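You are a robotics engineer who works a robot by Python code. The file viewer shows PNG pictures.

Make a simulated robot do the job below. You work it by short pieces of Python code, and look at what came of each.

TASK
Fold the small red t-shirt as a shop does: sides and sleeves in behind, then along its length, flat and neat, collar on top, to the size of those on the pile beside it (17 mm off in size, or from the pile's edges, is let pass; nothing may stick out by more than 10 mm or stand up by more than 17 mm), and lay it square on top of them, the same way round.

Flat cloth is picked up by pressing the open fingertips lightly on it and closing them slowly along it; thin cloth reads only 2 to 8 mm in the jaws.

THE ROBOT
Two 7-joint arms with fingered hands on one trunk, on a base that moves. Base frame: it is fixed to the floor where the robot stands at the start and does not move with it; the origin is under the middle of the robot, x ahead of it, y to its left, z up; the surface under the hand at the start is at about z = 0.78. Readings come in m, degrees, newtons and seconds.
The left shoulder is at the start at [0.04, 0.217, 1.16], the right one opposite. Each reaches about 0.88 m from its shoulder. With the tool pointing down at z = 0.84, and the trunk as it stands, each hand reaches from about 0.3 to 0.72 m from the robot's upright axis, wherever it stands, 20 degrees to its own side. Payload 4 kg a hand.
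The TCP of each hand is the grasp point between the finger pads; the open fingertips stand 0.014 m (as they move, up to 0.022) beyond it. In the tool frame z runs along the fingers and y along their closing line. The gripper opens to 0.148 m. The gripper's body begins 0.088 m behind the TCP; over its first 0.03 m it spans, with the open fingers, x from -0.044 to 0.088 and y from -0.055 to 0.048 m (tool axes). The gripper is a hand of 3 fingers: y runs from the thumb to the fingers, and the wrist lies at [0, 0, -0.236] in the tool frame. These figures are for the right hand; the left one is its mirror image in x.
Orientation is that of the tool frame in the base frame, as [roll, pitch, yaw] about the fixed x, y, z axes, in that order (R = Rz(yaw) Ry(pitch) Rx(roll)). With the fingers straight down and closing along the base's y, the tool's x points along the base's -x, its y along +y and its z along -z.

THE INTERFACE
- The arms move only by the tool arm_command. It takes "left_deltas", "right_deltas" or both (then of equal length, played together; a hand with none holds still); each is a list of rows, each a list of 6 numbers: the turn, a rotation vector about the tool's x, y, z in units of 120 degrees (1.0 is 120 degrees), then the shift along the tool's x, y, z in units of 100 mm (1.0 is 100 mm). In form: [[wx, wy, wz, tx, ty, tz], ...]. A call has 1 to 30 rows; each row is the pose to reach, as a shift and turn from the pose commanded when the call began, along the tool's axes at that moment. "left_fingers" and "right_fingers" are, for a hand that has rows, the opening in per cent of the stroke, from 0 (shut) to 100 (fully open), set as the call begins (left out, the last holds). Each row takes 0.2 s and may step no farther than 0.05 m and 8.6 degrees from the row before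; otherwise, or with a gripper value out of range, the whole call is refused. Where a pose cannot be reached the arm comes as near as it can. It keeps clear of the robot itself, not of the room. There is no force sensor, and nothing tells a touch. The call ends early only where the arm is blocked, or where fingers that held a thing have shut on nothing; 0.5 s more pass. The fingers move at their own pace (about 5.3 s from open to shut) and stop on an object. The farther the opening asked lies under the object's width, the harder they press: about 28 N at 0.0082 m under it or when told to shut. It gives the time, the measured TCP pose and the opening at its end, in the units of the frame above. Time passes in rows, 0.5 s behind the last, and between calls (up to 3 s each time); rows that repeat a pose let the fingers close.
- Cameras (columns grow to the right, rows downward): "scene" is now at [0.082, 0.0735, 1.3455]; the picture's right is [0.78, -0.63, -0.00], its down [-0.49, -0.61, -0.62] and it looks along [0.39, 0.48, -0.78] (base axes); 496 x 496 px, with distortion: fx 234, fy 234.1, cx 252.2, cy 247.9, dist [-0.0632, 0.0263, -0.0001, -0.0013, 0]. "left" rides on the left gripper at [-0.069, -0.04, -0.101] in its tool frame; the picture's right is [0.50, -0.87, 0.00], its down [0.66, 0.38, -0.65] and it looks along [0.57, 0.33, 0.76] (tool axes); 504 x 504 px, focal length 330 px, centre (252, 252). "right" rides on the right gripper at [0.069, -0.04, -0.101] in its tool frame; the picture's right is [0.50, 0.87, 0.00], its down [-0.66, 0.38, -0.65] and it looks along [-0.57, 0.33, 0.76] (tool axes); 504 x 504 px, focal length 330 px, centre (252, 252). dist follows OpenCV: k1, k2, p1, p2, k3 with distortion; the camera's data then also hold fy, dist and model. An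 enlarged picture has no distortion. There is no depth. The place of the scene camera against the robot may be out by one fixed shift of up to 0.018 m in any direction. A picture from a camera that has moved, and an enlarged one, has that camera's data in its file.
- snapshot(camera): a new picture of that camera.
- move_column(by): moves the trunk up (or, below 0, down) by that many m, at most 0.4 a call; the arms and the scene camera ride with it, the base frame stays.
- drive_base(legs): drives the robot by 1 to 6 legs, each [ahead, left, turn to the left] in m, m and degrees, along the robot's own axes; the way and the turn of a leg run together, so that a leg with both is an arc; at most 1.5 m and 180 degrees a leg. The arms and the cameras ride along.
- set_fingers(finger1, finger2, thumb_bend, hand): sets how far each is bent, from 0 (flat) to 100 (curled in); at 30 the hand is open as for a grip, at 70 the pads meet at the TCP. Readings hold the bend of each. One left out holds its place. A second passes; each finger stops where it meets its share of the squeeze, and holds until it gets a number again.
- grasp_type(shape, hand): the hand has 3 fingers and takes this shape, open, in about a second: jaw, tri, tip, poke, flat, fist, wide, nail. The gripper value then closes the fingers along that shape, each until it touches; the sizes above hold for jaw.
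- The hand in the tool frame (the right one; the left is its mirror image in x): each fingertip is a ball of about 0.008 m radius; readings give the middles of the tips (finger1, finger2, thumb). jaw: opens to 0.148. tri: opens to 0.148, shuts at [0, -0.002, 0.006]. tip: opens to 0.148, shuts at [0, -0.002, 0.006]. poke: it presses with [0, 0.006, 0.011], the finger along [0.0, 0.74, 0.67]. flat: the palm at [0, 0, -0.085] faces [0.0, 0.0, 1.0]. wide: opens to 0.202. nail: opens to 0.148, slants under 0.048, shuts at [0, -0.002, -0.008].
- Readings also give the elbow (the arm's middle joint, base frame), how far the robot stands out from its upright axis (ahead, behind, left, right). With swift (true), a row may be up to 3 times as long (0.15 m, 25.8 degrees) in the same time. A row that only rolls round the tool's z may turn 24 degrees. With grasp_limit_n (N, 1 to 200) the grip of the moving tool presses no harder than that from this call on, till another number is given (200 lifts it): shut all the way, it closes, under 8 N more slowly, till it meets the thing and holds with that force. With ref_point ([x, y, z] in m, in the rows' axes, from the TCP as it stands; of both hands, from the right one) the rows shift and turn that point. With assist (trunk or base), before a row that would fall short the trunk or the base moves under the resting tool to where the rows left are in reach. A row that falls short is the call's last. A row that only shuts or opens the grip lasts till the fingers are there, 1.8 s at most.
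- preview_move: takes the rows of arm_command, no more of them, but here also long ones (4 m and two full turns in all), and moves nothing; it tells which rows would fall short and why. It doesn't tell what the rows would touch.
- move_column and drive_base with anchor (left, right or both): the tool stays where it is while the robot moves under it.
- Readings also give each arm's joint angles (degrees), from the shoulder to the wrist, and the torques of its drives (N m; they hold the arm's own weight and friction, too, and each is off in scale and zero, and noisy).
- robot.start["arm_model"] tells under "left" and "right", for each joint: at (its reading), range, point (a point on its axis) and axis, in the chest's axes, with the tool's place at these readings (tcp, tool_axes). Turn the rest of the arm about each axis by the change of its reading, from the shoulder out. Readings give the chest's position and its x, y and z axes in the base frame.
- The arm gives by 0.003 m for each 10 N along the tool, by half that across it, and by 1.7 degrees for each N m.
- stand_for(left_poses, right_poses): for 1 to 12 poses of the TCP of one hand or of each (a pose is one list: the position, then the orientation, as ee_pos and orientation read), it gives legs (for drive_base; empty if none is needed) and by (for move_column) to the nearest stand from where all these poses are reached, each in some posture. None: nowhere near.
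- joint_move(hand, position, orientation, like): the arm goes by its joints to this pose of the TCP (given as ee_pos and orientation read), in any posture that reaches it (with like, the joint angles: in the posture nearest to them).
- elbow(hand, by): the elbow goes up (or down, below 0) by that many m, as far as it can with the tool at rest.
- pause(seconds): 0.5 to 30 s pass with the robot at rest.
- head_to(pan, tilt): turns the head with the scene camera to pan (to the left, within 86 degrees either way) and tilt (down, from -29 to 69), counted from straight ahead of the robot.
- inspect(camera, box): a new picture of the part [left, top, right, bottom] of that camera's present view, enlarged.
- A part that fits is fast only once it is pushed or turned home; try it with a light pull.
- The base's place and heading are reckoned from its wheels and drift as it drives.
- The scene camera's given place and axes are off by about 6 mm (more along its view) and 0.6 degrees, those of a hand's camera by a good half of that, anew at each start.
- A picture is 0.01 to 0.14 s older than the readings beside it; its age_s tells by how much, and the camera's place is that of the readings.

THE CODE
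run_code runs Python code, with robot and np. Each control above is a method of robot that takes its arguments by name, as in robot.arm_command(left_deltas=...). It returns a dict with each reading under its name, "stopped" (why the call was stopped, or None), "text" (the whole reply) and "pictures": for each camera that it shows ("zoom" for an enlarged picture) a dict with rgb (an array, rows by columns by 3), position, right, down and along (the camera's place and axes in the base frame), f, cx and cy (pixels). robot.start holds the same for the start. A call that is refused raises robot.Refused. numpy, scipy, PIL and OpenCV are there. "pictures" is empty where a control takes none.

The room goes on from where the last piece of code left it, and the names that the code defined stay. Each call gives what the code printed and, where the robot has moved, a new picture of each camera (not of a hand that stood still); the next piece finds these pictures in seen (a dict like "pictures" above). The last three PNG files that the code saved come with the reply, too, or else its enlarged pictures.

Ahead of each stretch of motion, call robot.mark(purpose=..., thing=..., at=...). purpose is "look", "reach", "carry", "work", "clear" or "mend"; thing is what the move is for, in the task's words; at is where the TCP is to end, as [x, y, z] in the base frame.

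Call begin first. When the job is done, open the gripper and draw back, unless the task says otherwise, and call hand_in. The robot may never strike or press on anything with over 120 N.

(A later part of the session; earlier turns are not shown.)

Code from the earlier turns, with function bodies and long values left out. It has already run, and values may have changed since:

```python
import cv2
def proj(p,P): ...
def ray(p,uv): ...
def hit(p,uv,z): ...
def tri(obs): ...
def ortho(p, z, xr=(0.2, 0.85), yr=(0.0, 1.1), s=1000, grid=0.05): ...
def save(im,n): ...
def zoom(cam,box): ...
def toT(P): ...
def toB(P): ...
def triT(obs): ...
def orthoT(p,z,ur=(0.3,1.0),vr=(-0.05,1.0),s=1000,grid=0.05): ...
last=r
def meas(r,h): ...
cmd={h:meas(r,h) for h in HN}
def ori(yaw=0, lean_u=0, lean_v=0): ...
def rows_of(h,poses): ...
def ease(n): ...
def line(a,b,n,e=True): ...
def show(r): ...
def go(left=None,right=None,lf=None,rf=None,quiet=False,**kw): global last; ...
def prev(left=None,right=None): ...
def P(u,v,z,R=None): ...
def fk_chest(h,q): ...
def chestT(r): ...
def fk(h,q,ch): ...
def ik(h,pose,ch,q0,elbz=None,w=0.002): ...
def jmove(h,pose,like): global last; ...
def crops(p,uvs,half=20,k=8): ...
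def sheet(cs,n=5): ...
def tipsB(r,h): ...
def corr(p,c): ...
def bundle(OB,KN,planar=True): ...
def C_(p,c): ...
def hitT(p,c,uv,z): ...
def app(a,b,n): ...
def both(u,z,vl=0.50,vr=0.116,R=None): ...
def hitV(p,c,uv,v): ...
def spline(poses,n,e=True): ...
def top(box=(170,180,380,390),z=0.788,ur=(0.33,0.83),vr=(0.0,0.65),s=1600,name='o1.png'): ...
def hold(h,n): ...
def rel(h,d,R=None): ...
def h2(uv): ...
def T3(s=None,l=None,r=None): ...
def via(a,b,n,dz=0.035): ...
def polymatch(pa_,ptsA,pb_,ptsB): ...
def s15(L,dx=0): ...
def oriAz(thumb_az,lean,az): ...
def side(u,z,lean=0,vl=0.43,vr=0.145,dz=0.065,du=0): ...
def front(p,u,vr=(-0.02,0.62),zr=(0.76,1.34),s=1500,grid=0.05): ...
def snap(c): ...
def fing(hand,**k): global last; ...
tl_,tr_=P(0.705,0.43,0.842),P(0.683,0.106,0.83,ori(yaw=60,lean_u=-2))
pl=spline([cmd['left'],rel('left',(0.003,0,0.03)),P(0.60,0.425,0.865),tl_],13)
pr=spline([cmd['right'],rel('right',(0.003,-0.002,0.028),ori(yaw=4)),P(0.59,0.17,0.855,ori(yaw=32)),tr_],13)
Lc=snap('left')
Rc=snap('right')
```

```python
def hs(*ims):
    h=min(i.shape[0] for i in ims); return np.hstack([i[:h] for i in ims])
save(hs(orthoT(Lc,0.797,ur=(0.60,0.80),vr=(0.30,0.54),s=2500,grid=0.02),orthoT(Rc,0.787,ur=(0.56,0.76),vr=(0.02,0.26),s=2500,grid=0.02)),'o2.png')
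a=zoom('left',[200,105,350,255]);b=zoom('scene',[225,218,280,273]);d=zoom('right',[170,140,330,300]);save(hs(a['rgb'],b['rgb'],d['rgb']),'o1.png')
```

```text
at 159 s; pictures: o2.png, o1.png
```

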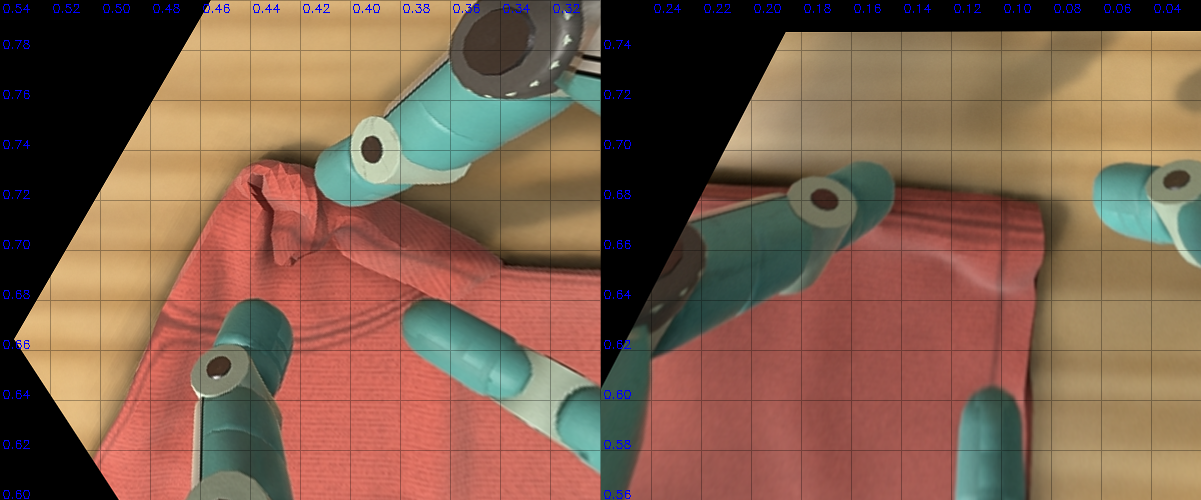

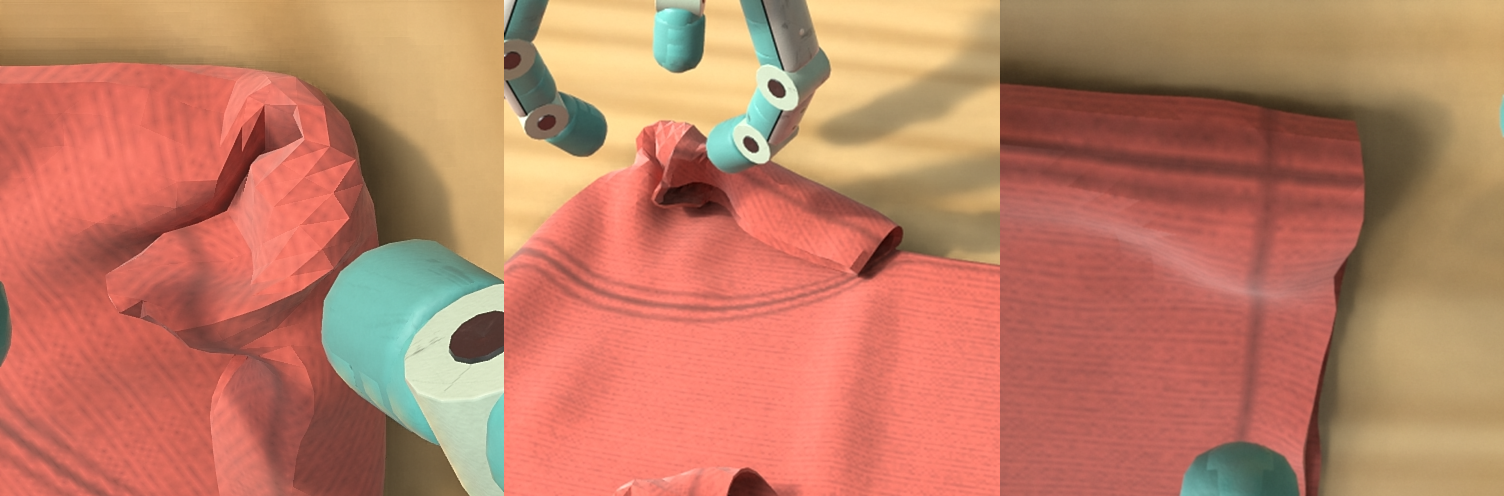

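```python
tl_,tr_=P(0.706,0.423,0.8025,ori(yaw=-60)),P(0.683,0.103,0.7928,ori(yaw=60,lean_u=-2))
pl=line(cmd['left'],P(0.706,0.423,0.826,ori(yaw=-60)),9); pl+=line(pl[-1],tl_,3)
pr=line(cmd['right'],tr_,12)
r=go(left=pl,right=pr)
a=zoom('right',[110,90,400,380]);b=zoom('left',[110,90,400,380]);save(hs(b['rgb'],a['rgb']),'o1.png')
```

```text
t 161.6 stopped None
left pos [0.7064 0.4232 0.8028] err mm [0.4 0.2 0.3] rot err [ 0.2  0.3 -0. ] open 0.0427 bend [58.0, 58.0, 58.0]
   q [86.4, 5.1, -114.0, 37.9, -97.8, 86.1, -54.2] tau [22.71, 0.3, 3.6, -1.42, -0.27, -0.03, 0.22] elbow [0.457 0.536 1.118]
   tips [[-0.0254, 0.0148, 0.0061], [0.0255, 0.0148, 0.0049], [0.0003, -0.03, 0.0054]]
right pos [0.683  0.1018 0.7959] err mm [-0.  -1.2  3.1] rot err [-0.1 -0.1 -0.2] open 0.0698 bend [52.0, 51.0, 51.0]
   q [88.8, 20.1, -116.7, 53.0, -96.6, 82.1, -53.6] tau [25.97, 3.32, 5.64, -3.63, -0.29, 0.03, 0.06] elbow [ 0.445 -0.002  1.132]
   tips [[0.0368, 0.0206, 0.0041], [-0.0374, 0.0212, 0.0056], [0.0, -0.0421, 0.0058]]
out [0.76, 0.28, 0.3, 0.4] chest [0.059 0.313 1.152] trunk [-0.326, 0.18]
["left joints allow a turn about the tool's z of: [110.0, -230.0]", "right joints allow a turn about the tool's z of: [230.0, -110.0]"]
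at 162 s; pictures: scene, right, left, o1.png
```

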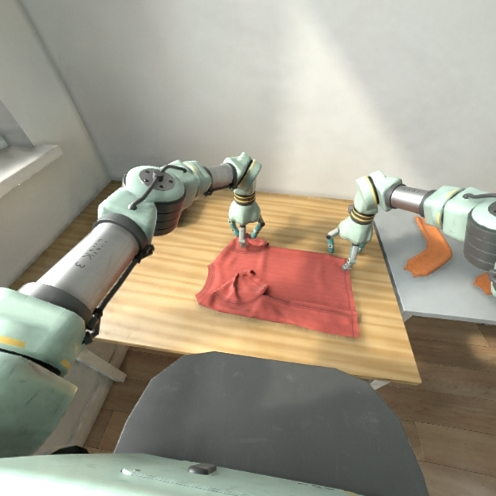

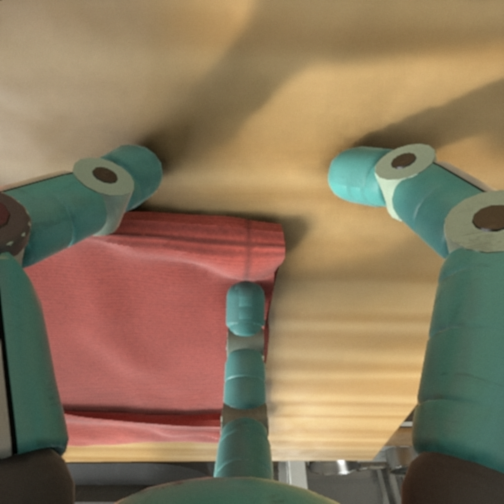

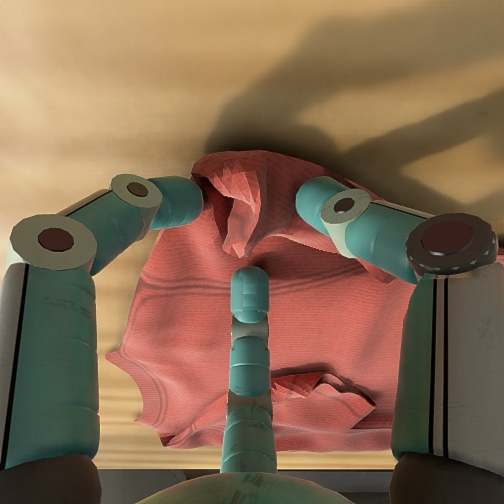

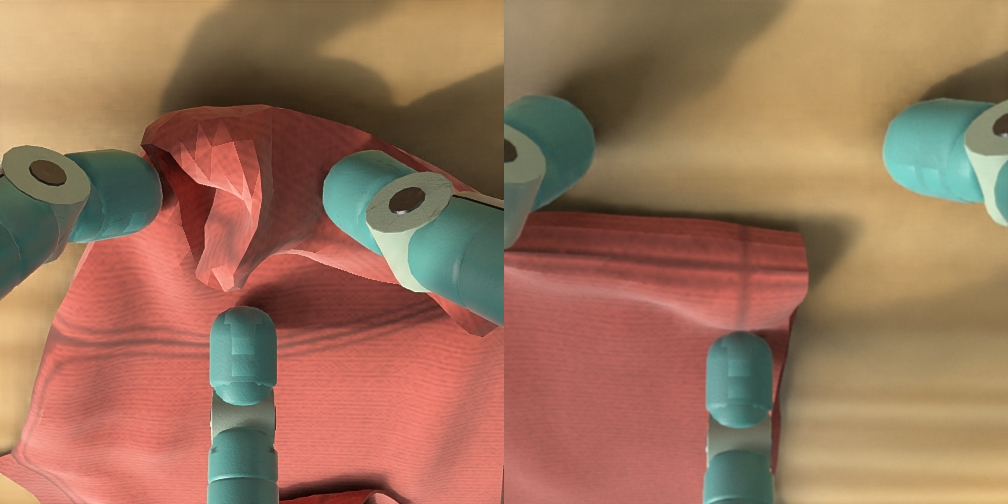

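```python
robot.mark(purpose='work',thing='red t-shirt (pinch and raise the far side)',at=list(toB([0.69,0.423,0.89])))
r=go(left=hold('left',2),right=hold('right',2),lf=0,rf=0,grasp_limit_n=8)
a=zoom('right',[150,130,350,330]);b=zoom('left',[150,130,350,330]);save(hs(b['rgb'],a['rgb']),'o2.png')
c=top(box=(170,190,380,400),ur=(0.38,0.78),vr=(0.04,0.58),s=2000)
```

```text
t 165.5 stopped None
left pos [0.7064 0.4235 0.8032] err mm [0.4 0.5 0.7] rot err [ 0.2  0.2 -0. ] open 0.0 bend [68.0, 68.0, 70.0]
   q [86.4, 5.1, -114.0, 37.9, -97.8, 86.1, -54.1] tau [22.9, 1.41, 3.24, -1.51, -0.24, 0.0, 0.16] elbow [0.457 0.536 1.118]
   tips [[-0.0088, 0.0054, 0.0081], [0.0066, 0.0045, 0.0076], [-0.0005, -0.0083, 0.0081]]
right pos [0.6835 0.1024 0.7968] err mm [ 0.5 -0.6  4. ] rot err [ 0.  -0.2 -0.2] open 0.0 bend [69.0, 67.0, 70.0]
   q [88.8, 20.1, -116.6, 52.8, -96.5, 82.2, -53.8] tau [24.47, 3.91, 5.02, -3.39, -0.36, 0.22, 0.11] elbow [ 0.445 -0.002  1.133]
   tips [[0.0077, 0.0065, 0.0064], [-0.0116, 0.0069, 0.0066], [-0.0005, -0.0058, 0.0072]]
out [0.76, 0.28, 0.3, 0.4] chest [0.059 0.314 1.152] trunk [-0.326, 0.18]
["left joints allow a turn about the tool's z of: [110.0, -230.0]", "right joints allow a turn about the tool's z of: [230.0, -110.0]"]
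at 166 s; pictures: scene, right, left, o2.png, o1.png
```

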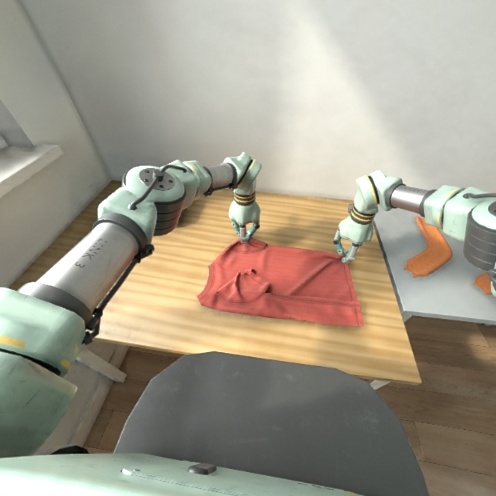

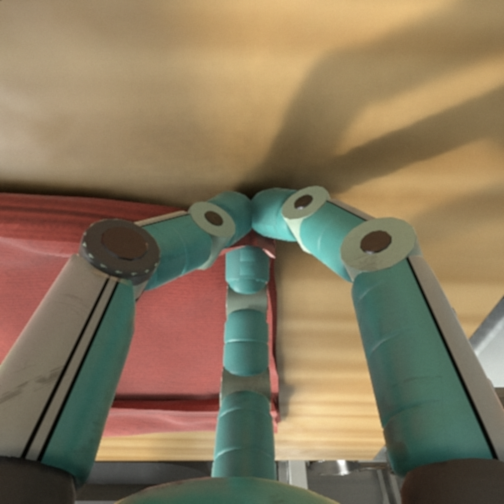

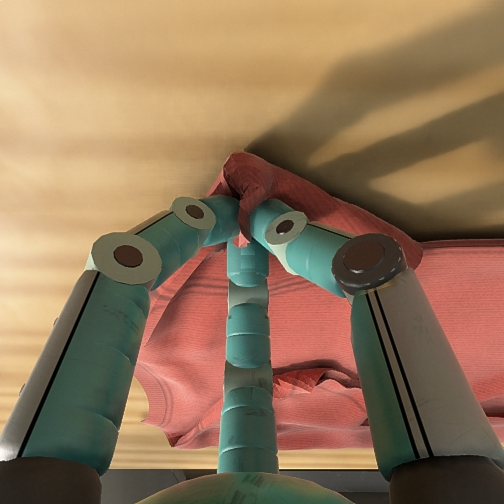

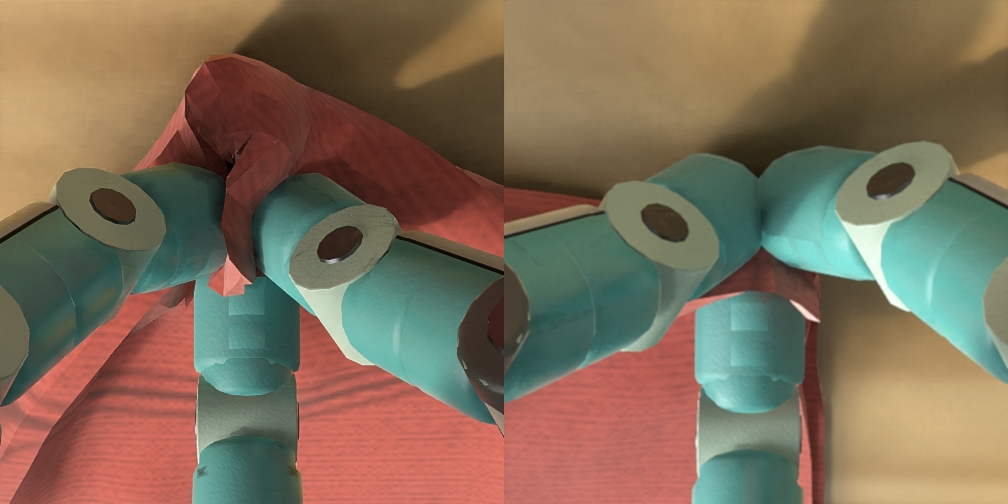

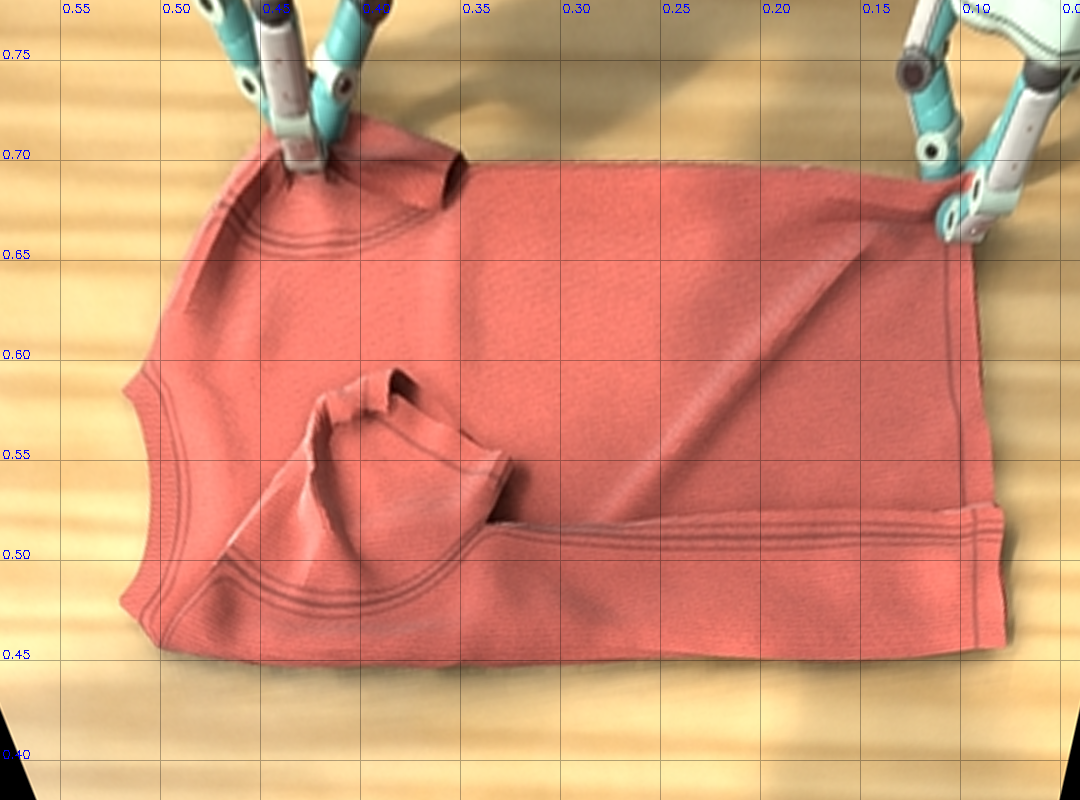

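```python
pl=spline([cmd['left'],P(0.704,0.425,0.835,ori(yaw=-60)),P(0.688,0.426,0.868,ori(yaw=-60))],6)
pr=spline([cmd['right'],P(0.681,0.099,0.808,ori(yaw=60,lean_u=-2)),P(0.673,0.095,0.822,ori(yaw=60))],6)
r=go(left=pl,right=pr)
c=top(box=(170,190,380,400),ur=(0.38,0.78),vr=(0.04,0.58),s=2000)
```

```text
t 167.4 stopped None
left pos [0.6874 0.4263 0.8682] err mm [-0.6  0.3  0.2] rot err [0.2 0.2 0.1] open 0.0 bend [68.0, 69.0, 70.0]
   q [95.0, 11.5, -113.8, 54.7, -98.6, 88.9, -46.3] tau [23.26, 1.84, 4.78, -1.52, -0.24, 0.12, 0.16] elbow [0.456 0.576 1.173]
   tips [[-0.0088, 0.0054, 0.0081], [0.0066, 0.0045, 0.0076], [-0.0005, -0.0083, 0.0081]]
right pos [0.6719 0.0941 0.8232] err mm [-1.1 -0.9  1.2] rot err [ 0.2  0.3 -0.1] open 0.0 bend [70.0, 67.0, 70.0]
   q [92.9, 24.9, -116.8, 63.0, -98.3, 81.2, -48.4] tau [28.53, 4.3, 7.12, -3.43, -0.46, 0.14, 0.11] elbow [ 0.436 -0.032  1.157]
   tips [[0.0071, 0.005, 0.0057], [-0.0116, 0.0069, 0.0066], [-0.0005, -0.0058, 0.0072]]
out [0.74, 0.28, 0.34, 0.43] chest [0.059 0.313 1.152] trunk [-0.326, 0.18]
["left joints allow a turn about the tool's z of: [120.0, -220.0]", "right joints allow a turn about the tool's z of: [220.0, -120.0]"]
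at 168 s; pictures: scene, right, left, o1.png
```

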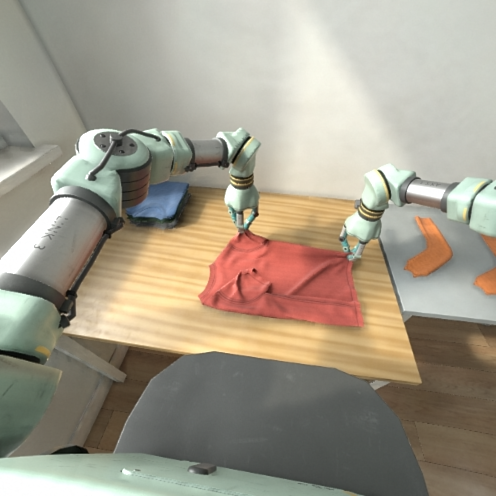

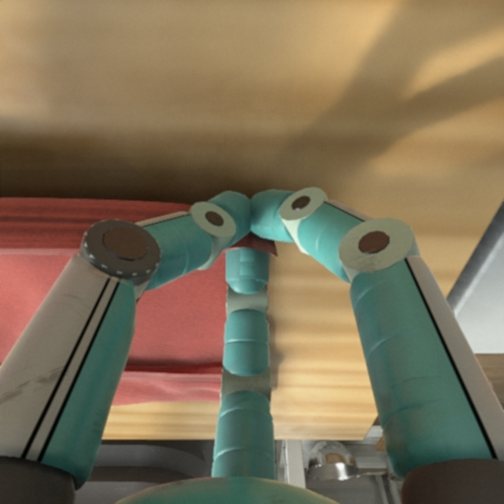

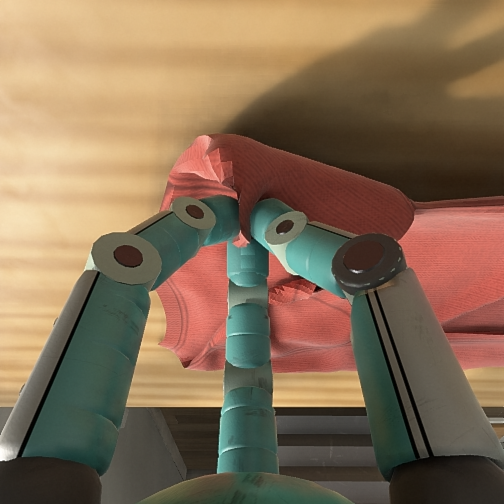

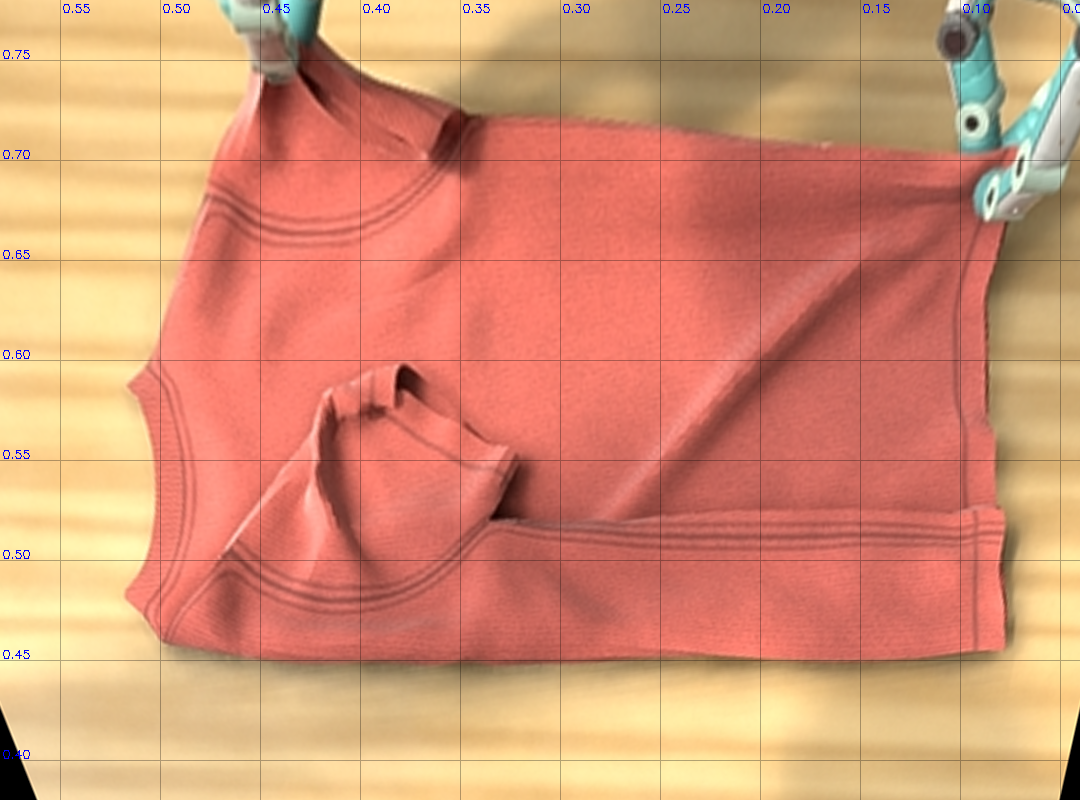

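```python
a=zoom('left',[150,110,330,290]);b=zoom('scene',[215,200,285,270]);save(hs(cv2.resize(a['rgb'],None,fx=1.4,fy=1.4),cv2.resize(b['rgb'],None,fx=1.4,fy=1.4)),'o1.png')
```

```text
at 171 s; pictures: o1.png
```

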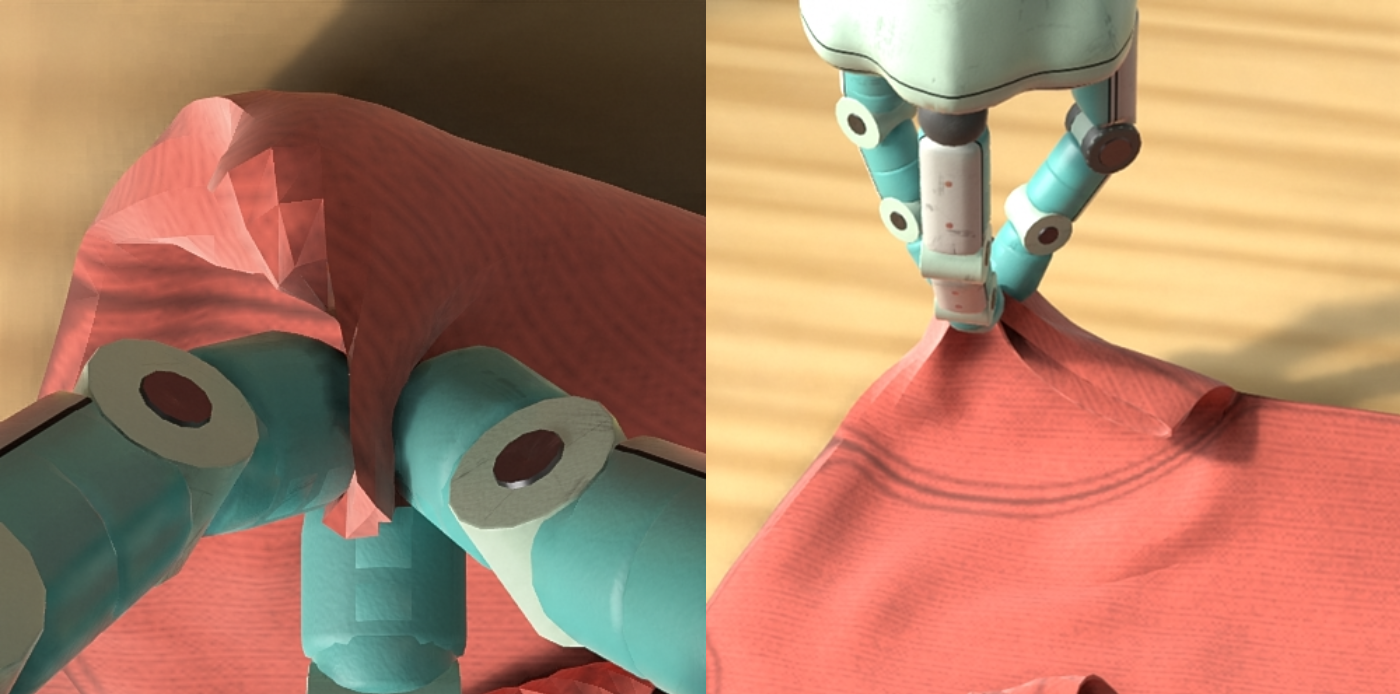

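```python
robot.mark(purpose='mend',thing='red t-shirt (unroll the far sleeve)',at=list(toB([0.672,0.42,0.795])))
pl=spline([cmd['left'],P(0.705,0.425,0.835,ori(yaw=-60)),P(0.709,0.423,0.804,ori(yaw=-60))],5)
pr=spline([cmd['right'],P(0.680,0.096,0.812,ori(yaw=60)),P(0.683,0.096,0.803,ori(yaw=60))],5)
r=go(left=pl,right=pr,quiet=True)
r=go(left=hold('left',1),lf=24,quiet=True)
Ry=ori(yaw=-85)
pl=spline([cmd['left'],P(0.704,0.423,0.826,ori(yaw=-68)),P(0.672,0.424,0.832,Ry)],6)
r=go(left=pl)
Lc=snap('left')
c=top(box=(170,190,380,400),ur=(0.38,0.78),vr=(0.04,0.58),s=2000)
save(orthoT(Lc,0.792,ur=(0.58,0.78),vr=(0.30,0.54),s=3000,grid=0.02),'o2.png')
```

```text
["left joints allow a turn about the tool's z of: [110.0, -230.0]", "right joints allow a turn about the tool's z of: [230.0, -120.0]"]
["left joints allow a turn about the tool's z of: [110.0, -230.0]"]
t 176.0 stopped None
left pos [0.672  0.4237 0.8319] err mm [ 0.  -0.3 -0.1] rot err [0.1 0.  0.3] open 0.0341 bend [60.0, 60.0, 61.0]
   q [92.5, 13.1, -114.5, 60.0, -99.7, 83.6, -64.8] tau [21.89, 0.57, 5.12, -1.56, -0.22, 0.06, 0.07] elbow [0.455 0.587 1.157]
   tips [[-0.0219, 0.0127, 0.0061], [0.0229, 0.0124, 0.0073], [-0.0008, -0.0255, 0.0054]]
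right pos [0.6822 0.0949 0.8044] err mm [-0.8 -1.1  1.4] rot err [-0.   0.  -0.1] open 0.0 bend [70.0, 67.0, 70.0]
   q [90.3, 22.7, -116.5, 57.9, -98.0, 80.1, -50.5] tau [28.77, 4.03, 6.88, -3.85, -0.36, 0.05, 0.1] elbow [ 0.44  -0.019  1.142]
   tips [[0.0071, 0.005, 0.0057], [-0.0116, 0.0069, 0.0066], [-0.0005, -0.0058, 0.0072]]
out [0.74, 0.28, 0.35, 0.41] chest [0.06  0.313 1.152] trunk [-0.326, 0.18]
["left joints allow a turn about the tool's z of: [100.0, -240.0]"]
at 176 s; pictures: scene, right, left, o1.png, o2.png
```

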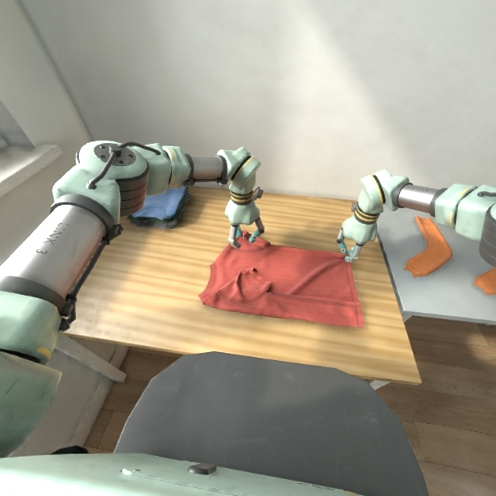

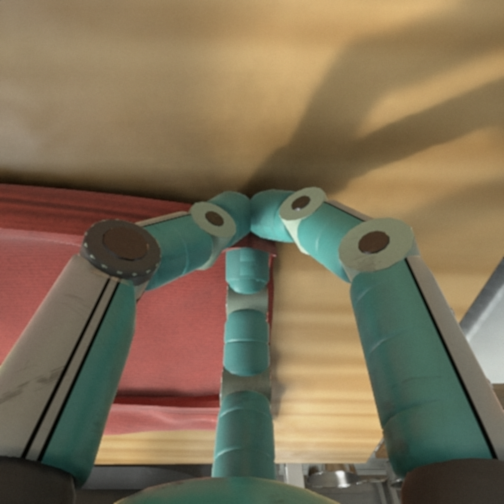

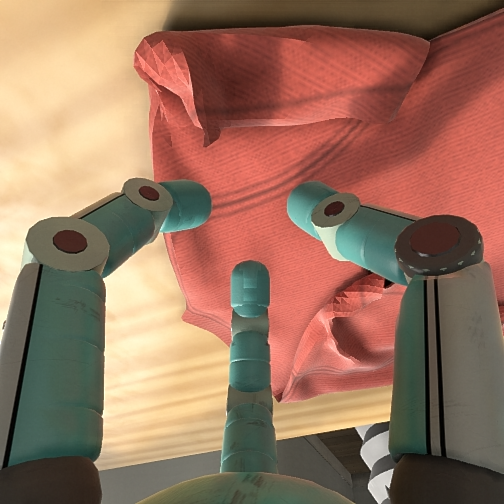

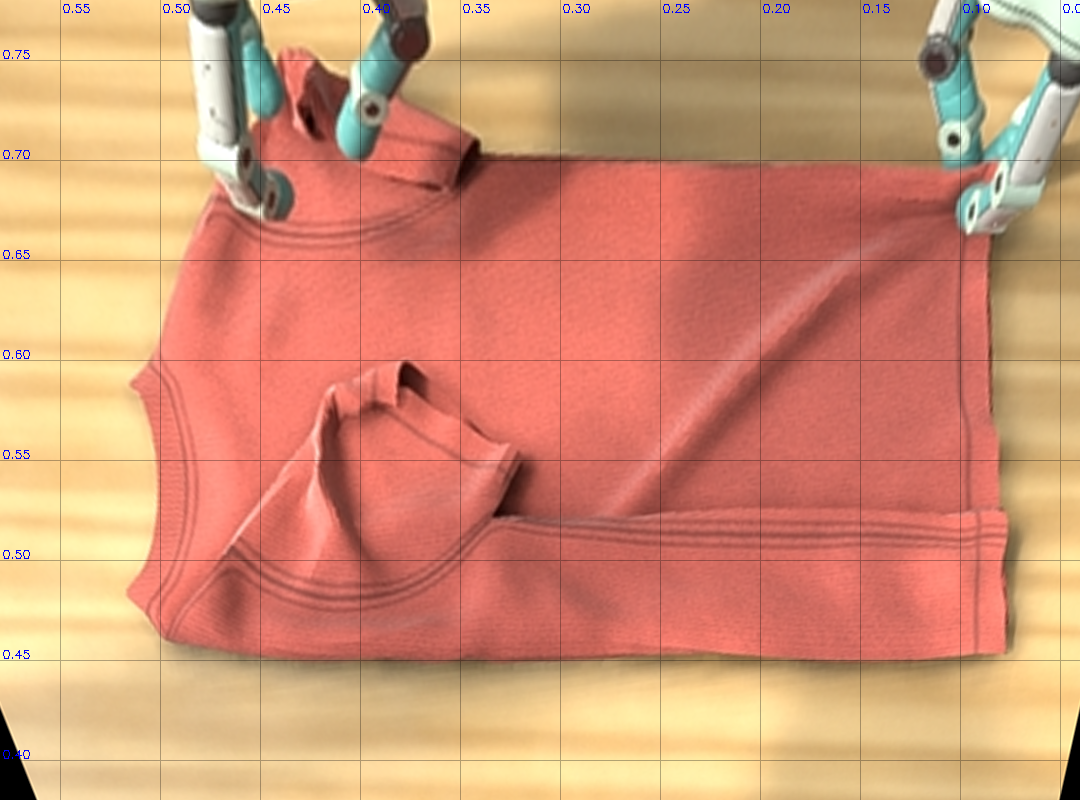

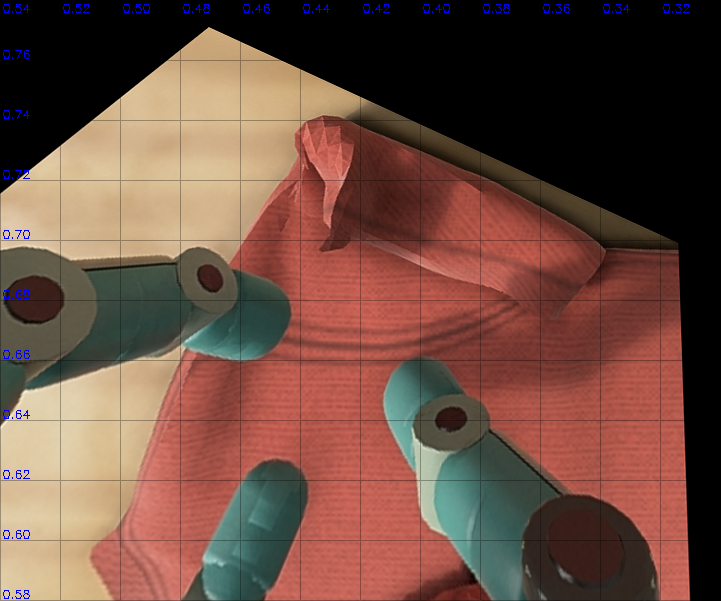

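```python
robot.mark(purpose='mend',thing='red t-shirt (unroll the far sleeve)',at=list(toB([0.711,0.394,0.794])))
r=go(left=line(cmd['left'],P(0.664,0.416,0.794,Ry),4),quiet=True)
end=P(0.711,0.394,0.7945,ori(yaw=-85,lean_u=1.5))
pl=line(cmd['left'],end,18,e=False)
prev(pl)
r=go(left=pl,lf=94)
c=top(box=(170,190,380,400),ur=(0.38,0.82),vr=(0.04,0.58),s=2000)
```

```text
["left joints allow a turn about the tool's z of: [100.0, -240.0]"]
every row is in reach
left fingertips at the last pose, as now bent (base frame): [[0.621, 0.563, 0.789], [0.579, 0.549, 0.788], [0.612, 0.519, 0.789]]
t 181.3 stopped None
left pos [0.7117 0.394  0.7953] err mm [0.7 0.  0.8] rot err [0.1 0.7 0.1] open 0.1255 bend [37.0, 35.0, 36.0]
   q [84.6, -0.2, -114.2, 31.0, -97.1, 85.7, -80.0] tau [20.85, 0.6, 2.33, -2.0, -0.31, -0.35, 0.18] elbow [0.456 0.502 1.107]
   tips [[-0.0615, 0.0332, 0.0056], [0.0633, 0.0362, 0.0047], [0.0, -0.0702, 0.0061]]
right pos [0.6821 0.0949 0.8043] err mm [-0.9 -1.1  1.3] rot err [-0.   0.  -0.1] open 0.0 bend [70.0, 67.0, 70.0]
   q [90.2, 22.6, -116.5, 57.7, -98.0, 80.2, -50.6] tau [28.22, 4.06, 7.0, -3.7, -0.26, 0.02, 0.08] elbow [ 0.44  -0.018  1.141]
   tips [[0.0071, 0.005, 0.0057], [-0.0116, 0.0069, 0.0066], [-0.0005, -0.0058, 0.0072]]
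out [0.76, 0.28, 0.28, 0.41] chest [0.059 0.313 1.152] trunk [-0.326, 0.18]
["left joints allow a turn about the tool's z of: [90.0, -250.0]"]
at 181 s; pictures: scene, left, o1.png
```

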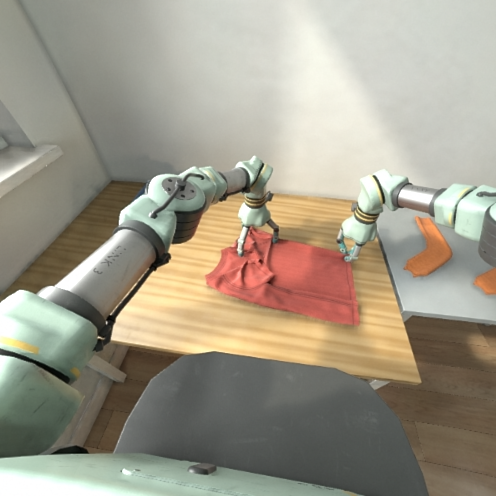

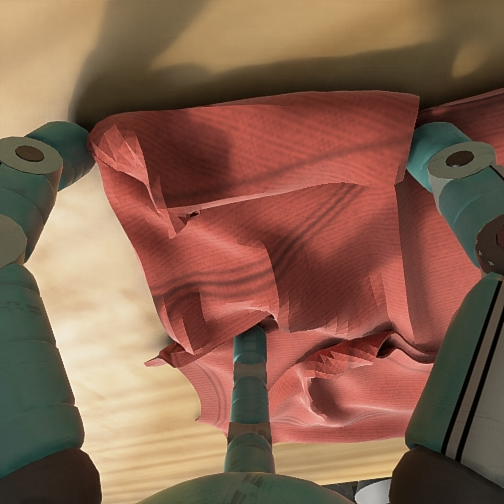

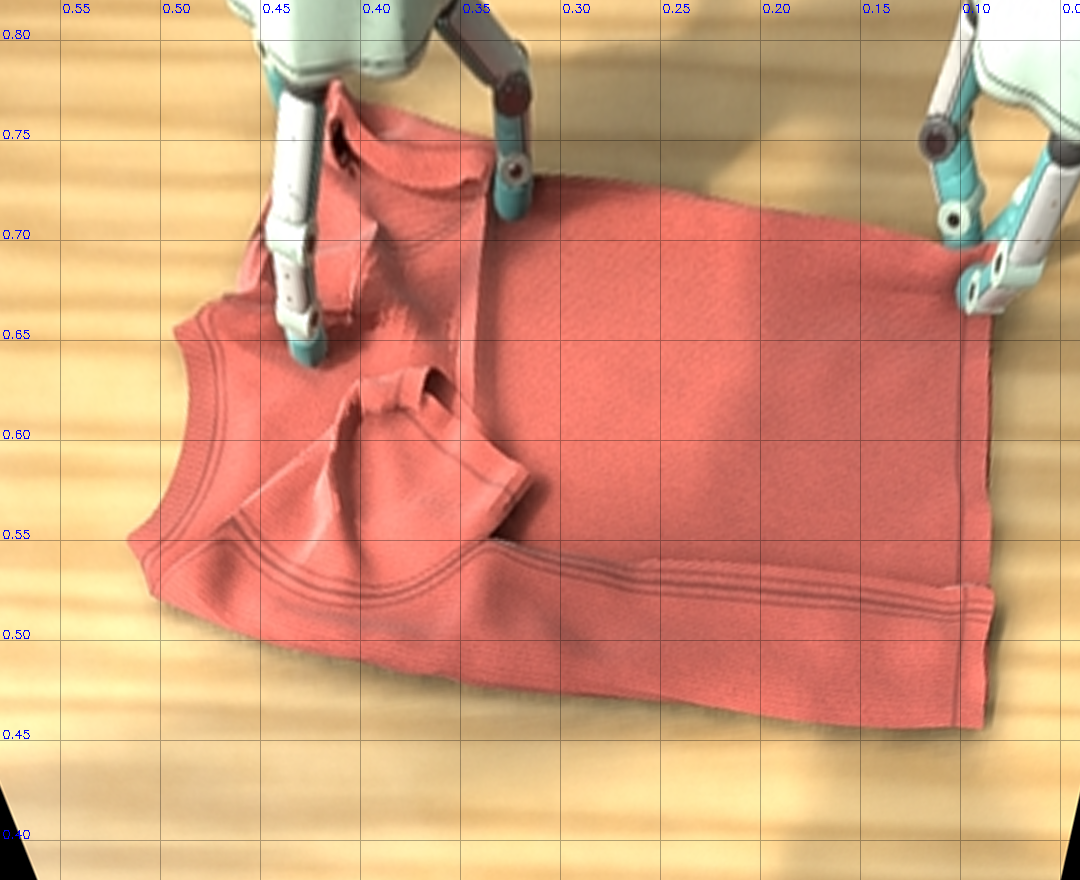

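```python
robot.mark(purpose='clear',thing='red t-shirt',at=list(toB([0.66,0.50,0.91])))
pl=spline([cmd['left'],P(0.708,0.397,0.835,ori(yaw=-80,lean_u=2)),P(0.68,0.50,0.92,ori(yaw=-30))],10)
r=go(left=pl,lf=45)
Lc=snap('left')
c=top(box=(170,190,380,400),ur=(0.38,0.82),vr=(0.04,0.58),s=2000)
b=zoom('scene',[195,205,295,305]);save(cv2.resize(b['rgb'],None,fx=1.8,fy=1.8,interpolation=cv2.INTER_CUBIC),'o2.png')
```

```text
t 182.5 stopped stopped in row 4 (left hand): the held thing left the tool; the commanded pose is now the measured one
left pos [0.7061 0.4047 0.8528] err mm [ 26.1 -95.3 -67.2] rot err [  1.1  -1.6 -42.2] open 0.0797 bend [49.0, 49.0, 48.0]
   q [92.4, 6.4, -114.0, 46.5, -98.5, 87.0, -60.1] tau [23.17, 0.71, 4.33, -1.69, -0.21, 0.02, 0.23] elbow [0.459 0.544 1.157]
   tips [[-0.0398, 0.0233, 0.0064], [0.0399, 0.0236, 0.0058], [0.0008, -0.0491, 0.0056]]
right pos [0.6825 0.0951 0.8044] err mm [-0.5 -0.9  1.4] rot err [-0.   0.  -0.1] open 0.0 bend [70.0, 67.0, 70.0]
   q [90.2, 22.6, -116.5, 57.8, -98.0, 80.2, -50.5] tau [28.0, 3.47, 7.27, -3.53, -0.26, 0.05, 0.11] elbow [ 0.44  -0.018  1.141]
   tips [[0.0071, 0.005, 0.0057], [-0.0116, 0.0069, 0.0066], [-0.0005, -0.0058, 0.0072]]
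out [0.76, 0.28, 0.31, 0.41] chest [0.06  0.313 1.152] trunk [-0.324, 0.182]
["left joints allow a turn about the tool's z of: [110.0, -230.0]", 'stopped in row 4 (left hand): the held thing left the tool; the commanded pose is now the measured one']
at 183 s; pictures: scene, left, o1.png, o2.png
```

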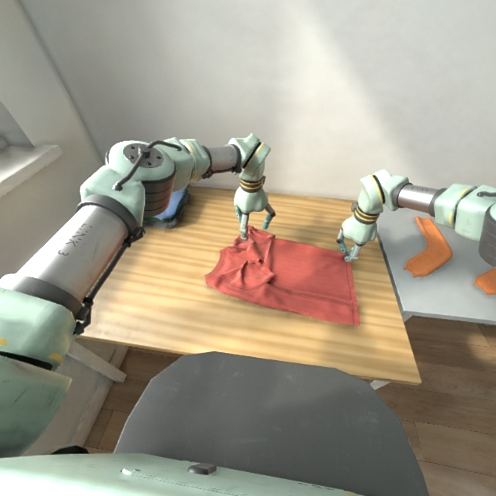

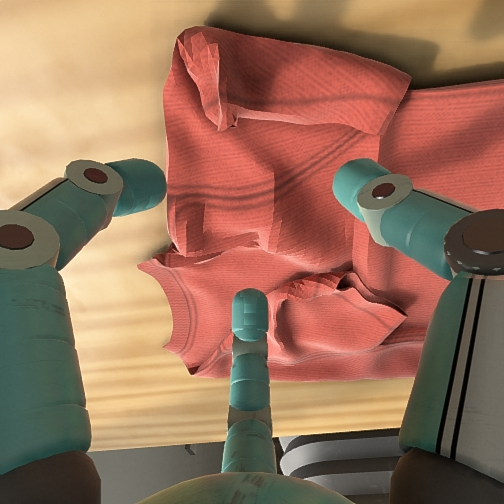

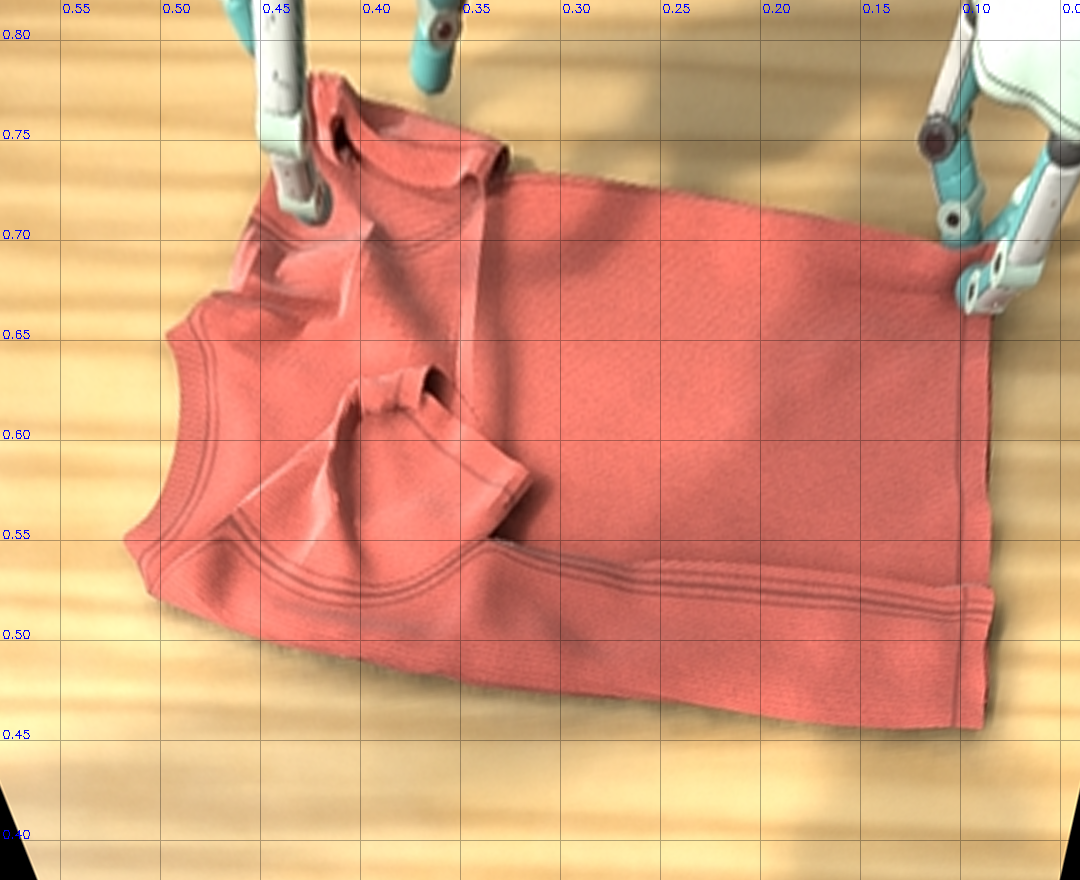

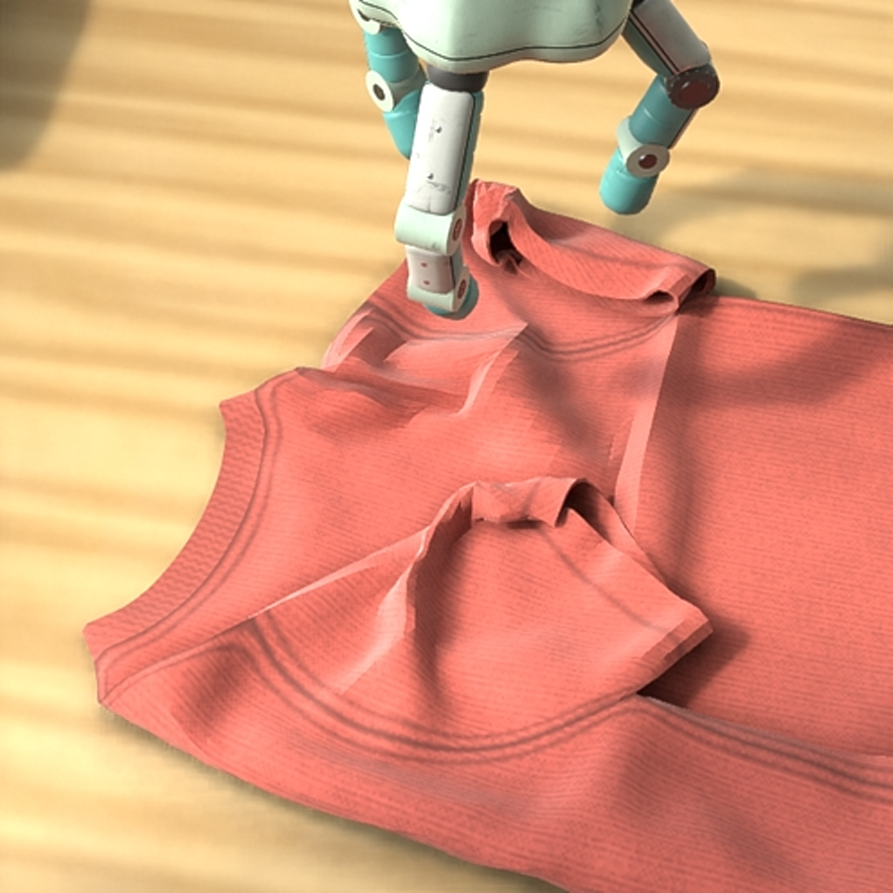

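```python
cmd['left']=meas(last,'left')
_go=go
def go(left=None,right=None,**k):
    r=_go(left=left,right=right,**k)
    if r['stopped']:
        print('STOPPED',r['stopped'])
        for h,x in(('left',left),('right',right)):
            if x is not None: cmd[h]=meas(r,h)
    return r
robot.mark(purpose='mend',thing='red t-shirt (draw it straight by the near fold)',at=list(toB([0.53,0.465,0.7965])))
r=go(right=line(cmd['right'],rel('right',(0.003,0,0.004)),4,e=False),rf=18,quiet=True)
tl_,tr_=P(0.529,0.463,0.7965),P(0.484,0.118,0.7955)
pl=spline([cmd['left'],P(0.61,0.44,0.865,ori(yaw=-35)),P(0.538,0.461,0.83,ori(yaw=-6)),tl_],14)
pr=spline([cmd['right'],rel('right',(0,0,0.03),ori(yaw=52)),P(0.58,0.11,0.855,ori(yaw=26)),P(0.492,0.117,0.828,ori(yaw=5)),tr_],14)
prev(pl,pr)
r=go(left=pl,right=pr,lf=16)
```

```text
["right joints allow a turn about the tool's z of: [230.0, -120.0]"]
every row is in reach
left fingertips at the last pose, as now bent (base frame): [[0.382, 0.6, 0.79], [0.399, 0.53, 0.79], [0.451, 0.579, 0.79]]
right fingertips at the last pose, as now bent (base frame): [[0.438, 0.202, 0.791], [0.429, 0.239, 0.791], [0.466, 0.228, 0.791]]
t 187.4 stopped None
left pos [0.5282 0.463  0.7981] err mm [-0.8 -0.   1.6] rot err [ 0.  -0.3  0.1] open 0.0235 bend [64.0, 64.0, 64.0]
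   q [89.7, 31.9, -112.0, 103.5, -119.3, 81.0, 49.8] tau [15.8, 1.38, 4.68, 0.29, -0.16, 0.08, 0.16] elbow [0.417 0.7   1.141]
   tips [[-0.0168, 0.0105, 0.0051], [0.0174, 0.0095, 0.006], [0.0001, -0.0183, 0.0059]]
right pos [0.4829 0.1178 0.7984] err mm [-1.1 -0.2  2.9] rot err [-0.1 -0.1  0.1] open 0.0276 bend [63.0, 63.0, 63.0]
   q [91.4, 40.9, -115.3, 115.0, -122.9, 79.9, 53.1] tau [17.69, 4.38, 6.53, -1.33, 0.01, 0.09, 0.18] elbow [ 0.388 -0.121  1.148]
   tips [[0.0192, 0.0093, 0.0061], [-0.0179, 0.011, 0.0062], [-0.0002, -0.0225, 0.0061]]
out [0.54, 0.28, 0.46, 0.51] chest [0.058 0.313 1.153] trunk [-0.324, 0.182]
["left joints allow a turn about the tool's z of: [230.0, -150.0]", "right joints allow a turn about the tool's z of: [150.0, -230.0]"]
at 187 s; pictures: scene, right, left
```

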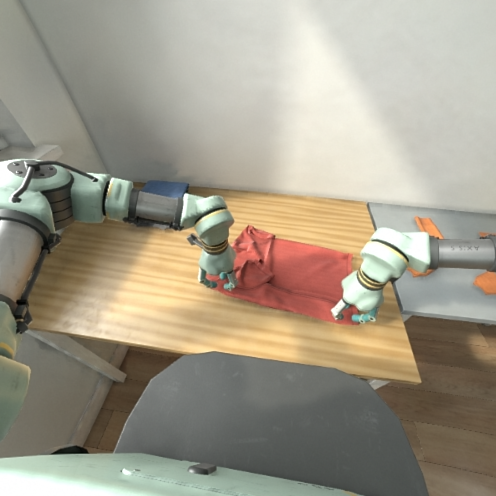

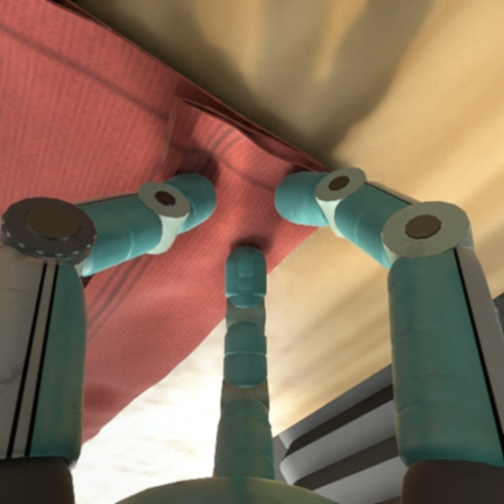

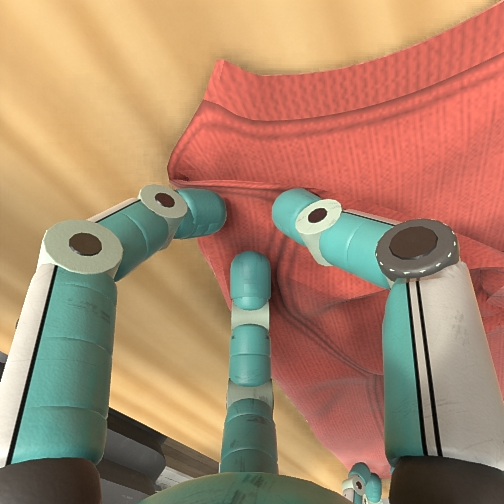

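```python
robot.mark(purpose='mend',thing='red t-shirt (draw it straight by the near fold)',at=list(toB([0.42,0.474,0.7965])))
r=go(left=line(cmd['left'],P(0.421,0.474,0.7963,ori(yaw=12)),11),right=line(cmd['right'],P(0.423,0.115,0.7953,ori(yaw=2)),11))
c=top(box=(150,200,390,440),ur=(0.34,0.78),vr=(0.04,0.58),s=2000)
```

```text
t 190.2 stopped None
left pos [0.4214 0.4734 0.7984] err mm [ 0.4 -0.6  2.1] rot err [-0.2 -0.4  0.2] open 0.0226 bend [64.0, 63.0, 64.0]
   q [88.4, 38.6, -113.0, 127.5, -131.5, 85.2, 79.4] tau [12.5, 1.94, 3.37, 1.64, 0.28, 0.42, 0.11] elbow [0.395 0.737 1.13 ]
   tips [[-0.0173, 0.01, 0.0065], [0.0189, 0.0115, 0.0057], [-0.0001, -0.02, 0.0057]]
right pos [0.4227 0.1155 0.7984] err mm [-0.3  0.5  3.1] rot err [ 0.2 -0.1 -0.1] open 0.0269 bend [63.0, 63.0, 63.0]
   q [92.1, 44.2, -118.0, 127.9, -129.2, 80.7, 61.7] tau [16.1, 3.82, 5.56, -1.26, 0.2, 0.35, 0.05] elbow [ 0.374 -0.138  1.146]
   tips [[0.0189, 0.0109, 0.0057], [-0.0179, 0.011, 0.0062], [0.0, -0.0211, 0.0061]]
out [0.43, 0.28, 0.5, 0.53] chest [0.057 0.314 1.15 ] trunk [-0.324, 0.182]
["left joints allow a turn about the tool's z of: [270.0, -130.0]", "right joints allow a turn about the tool's z of: [150.0, -250.0]"]
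at 190 s; pictures: scene, right, left, o1.png
```

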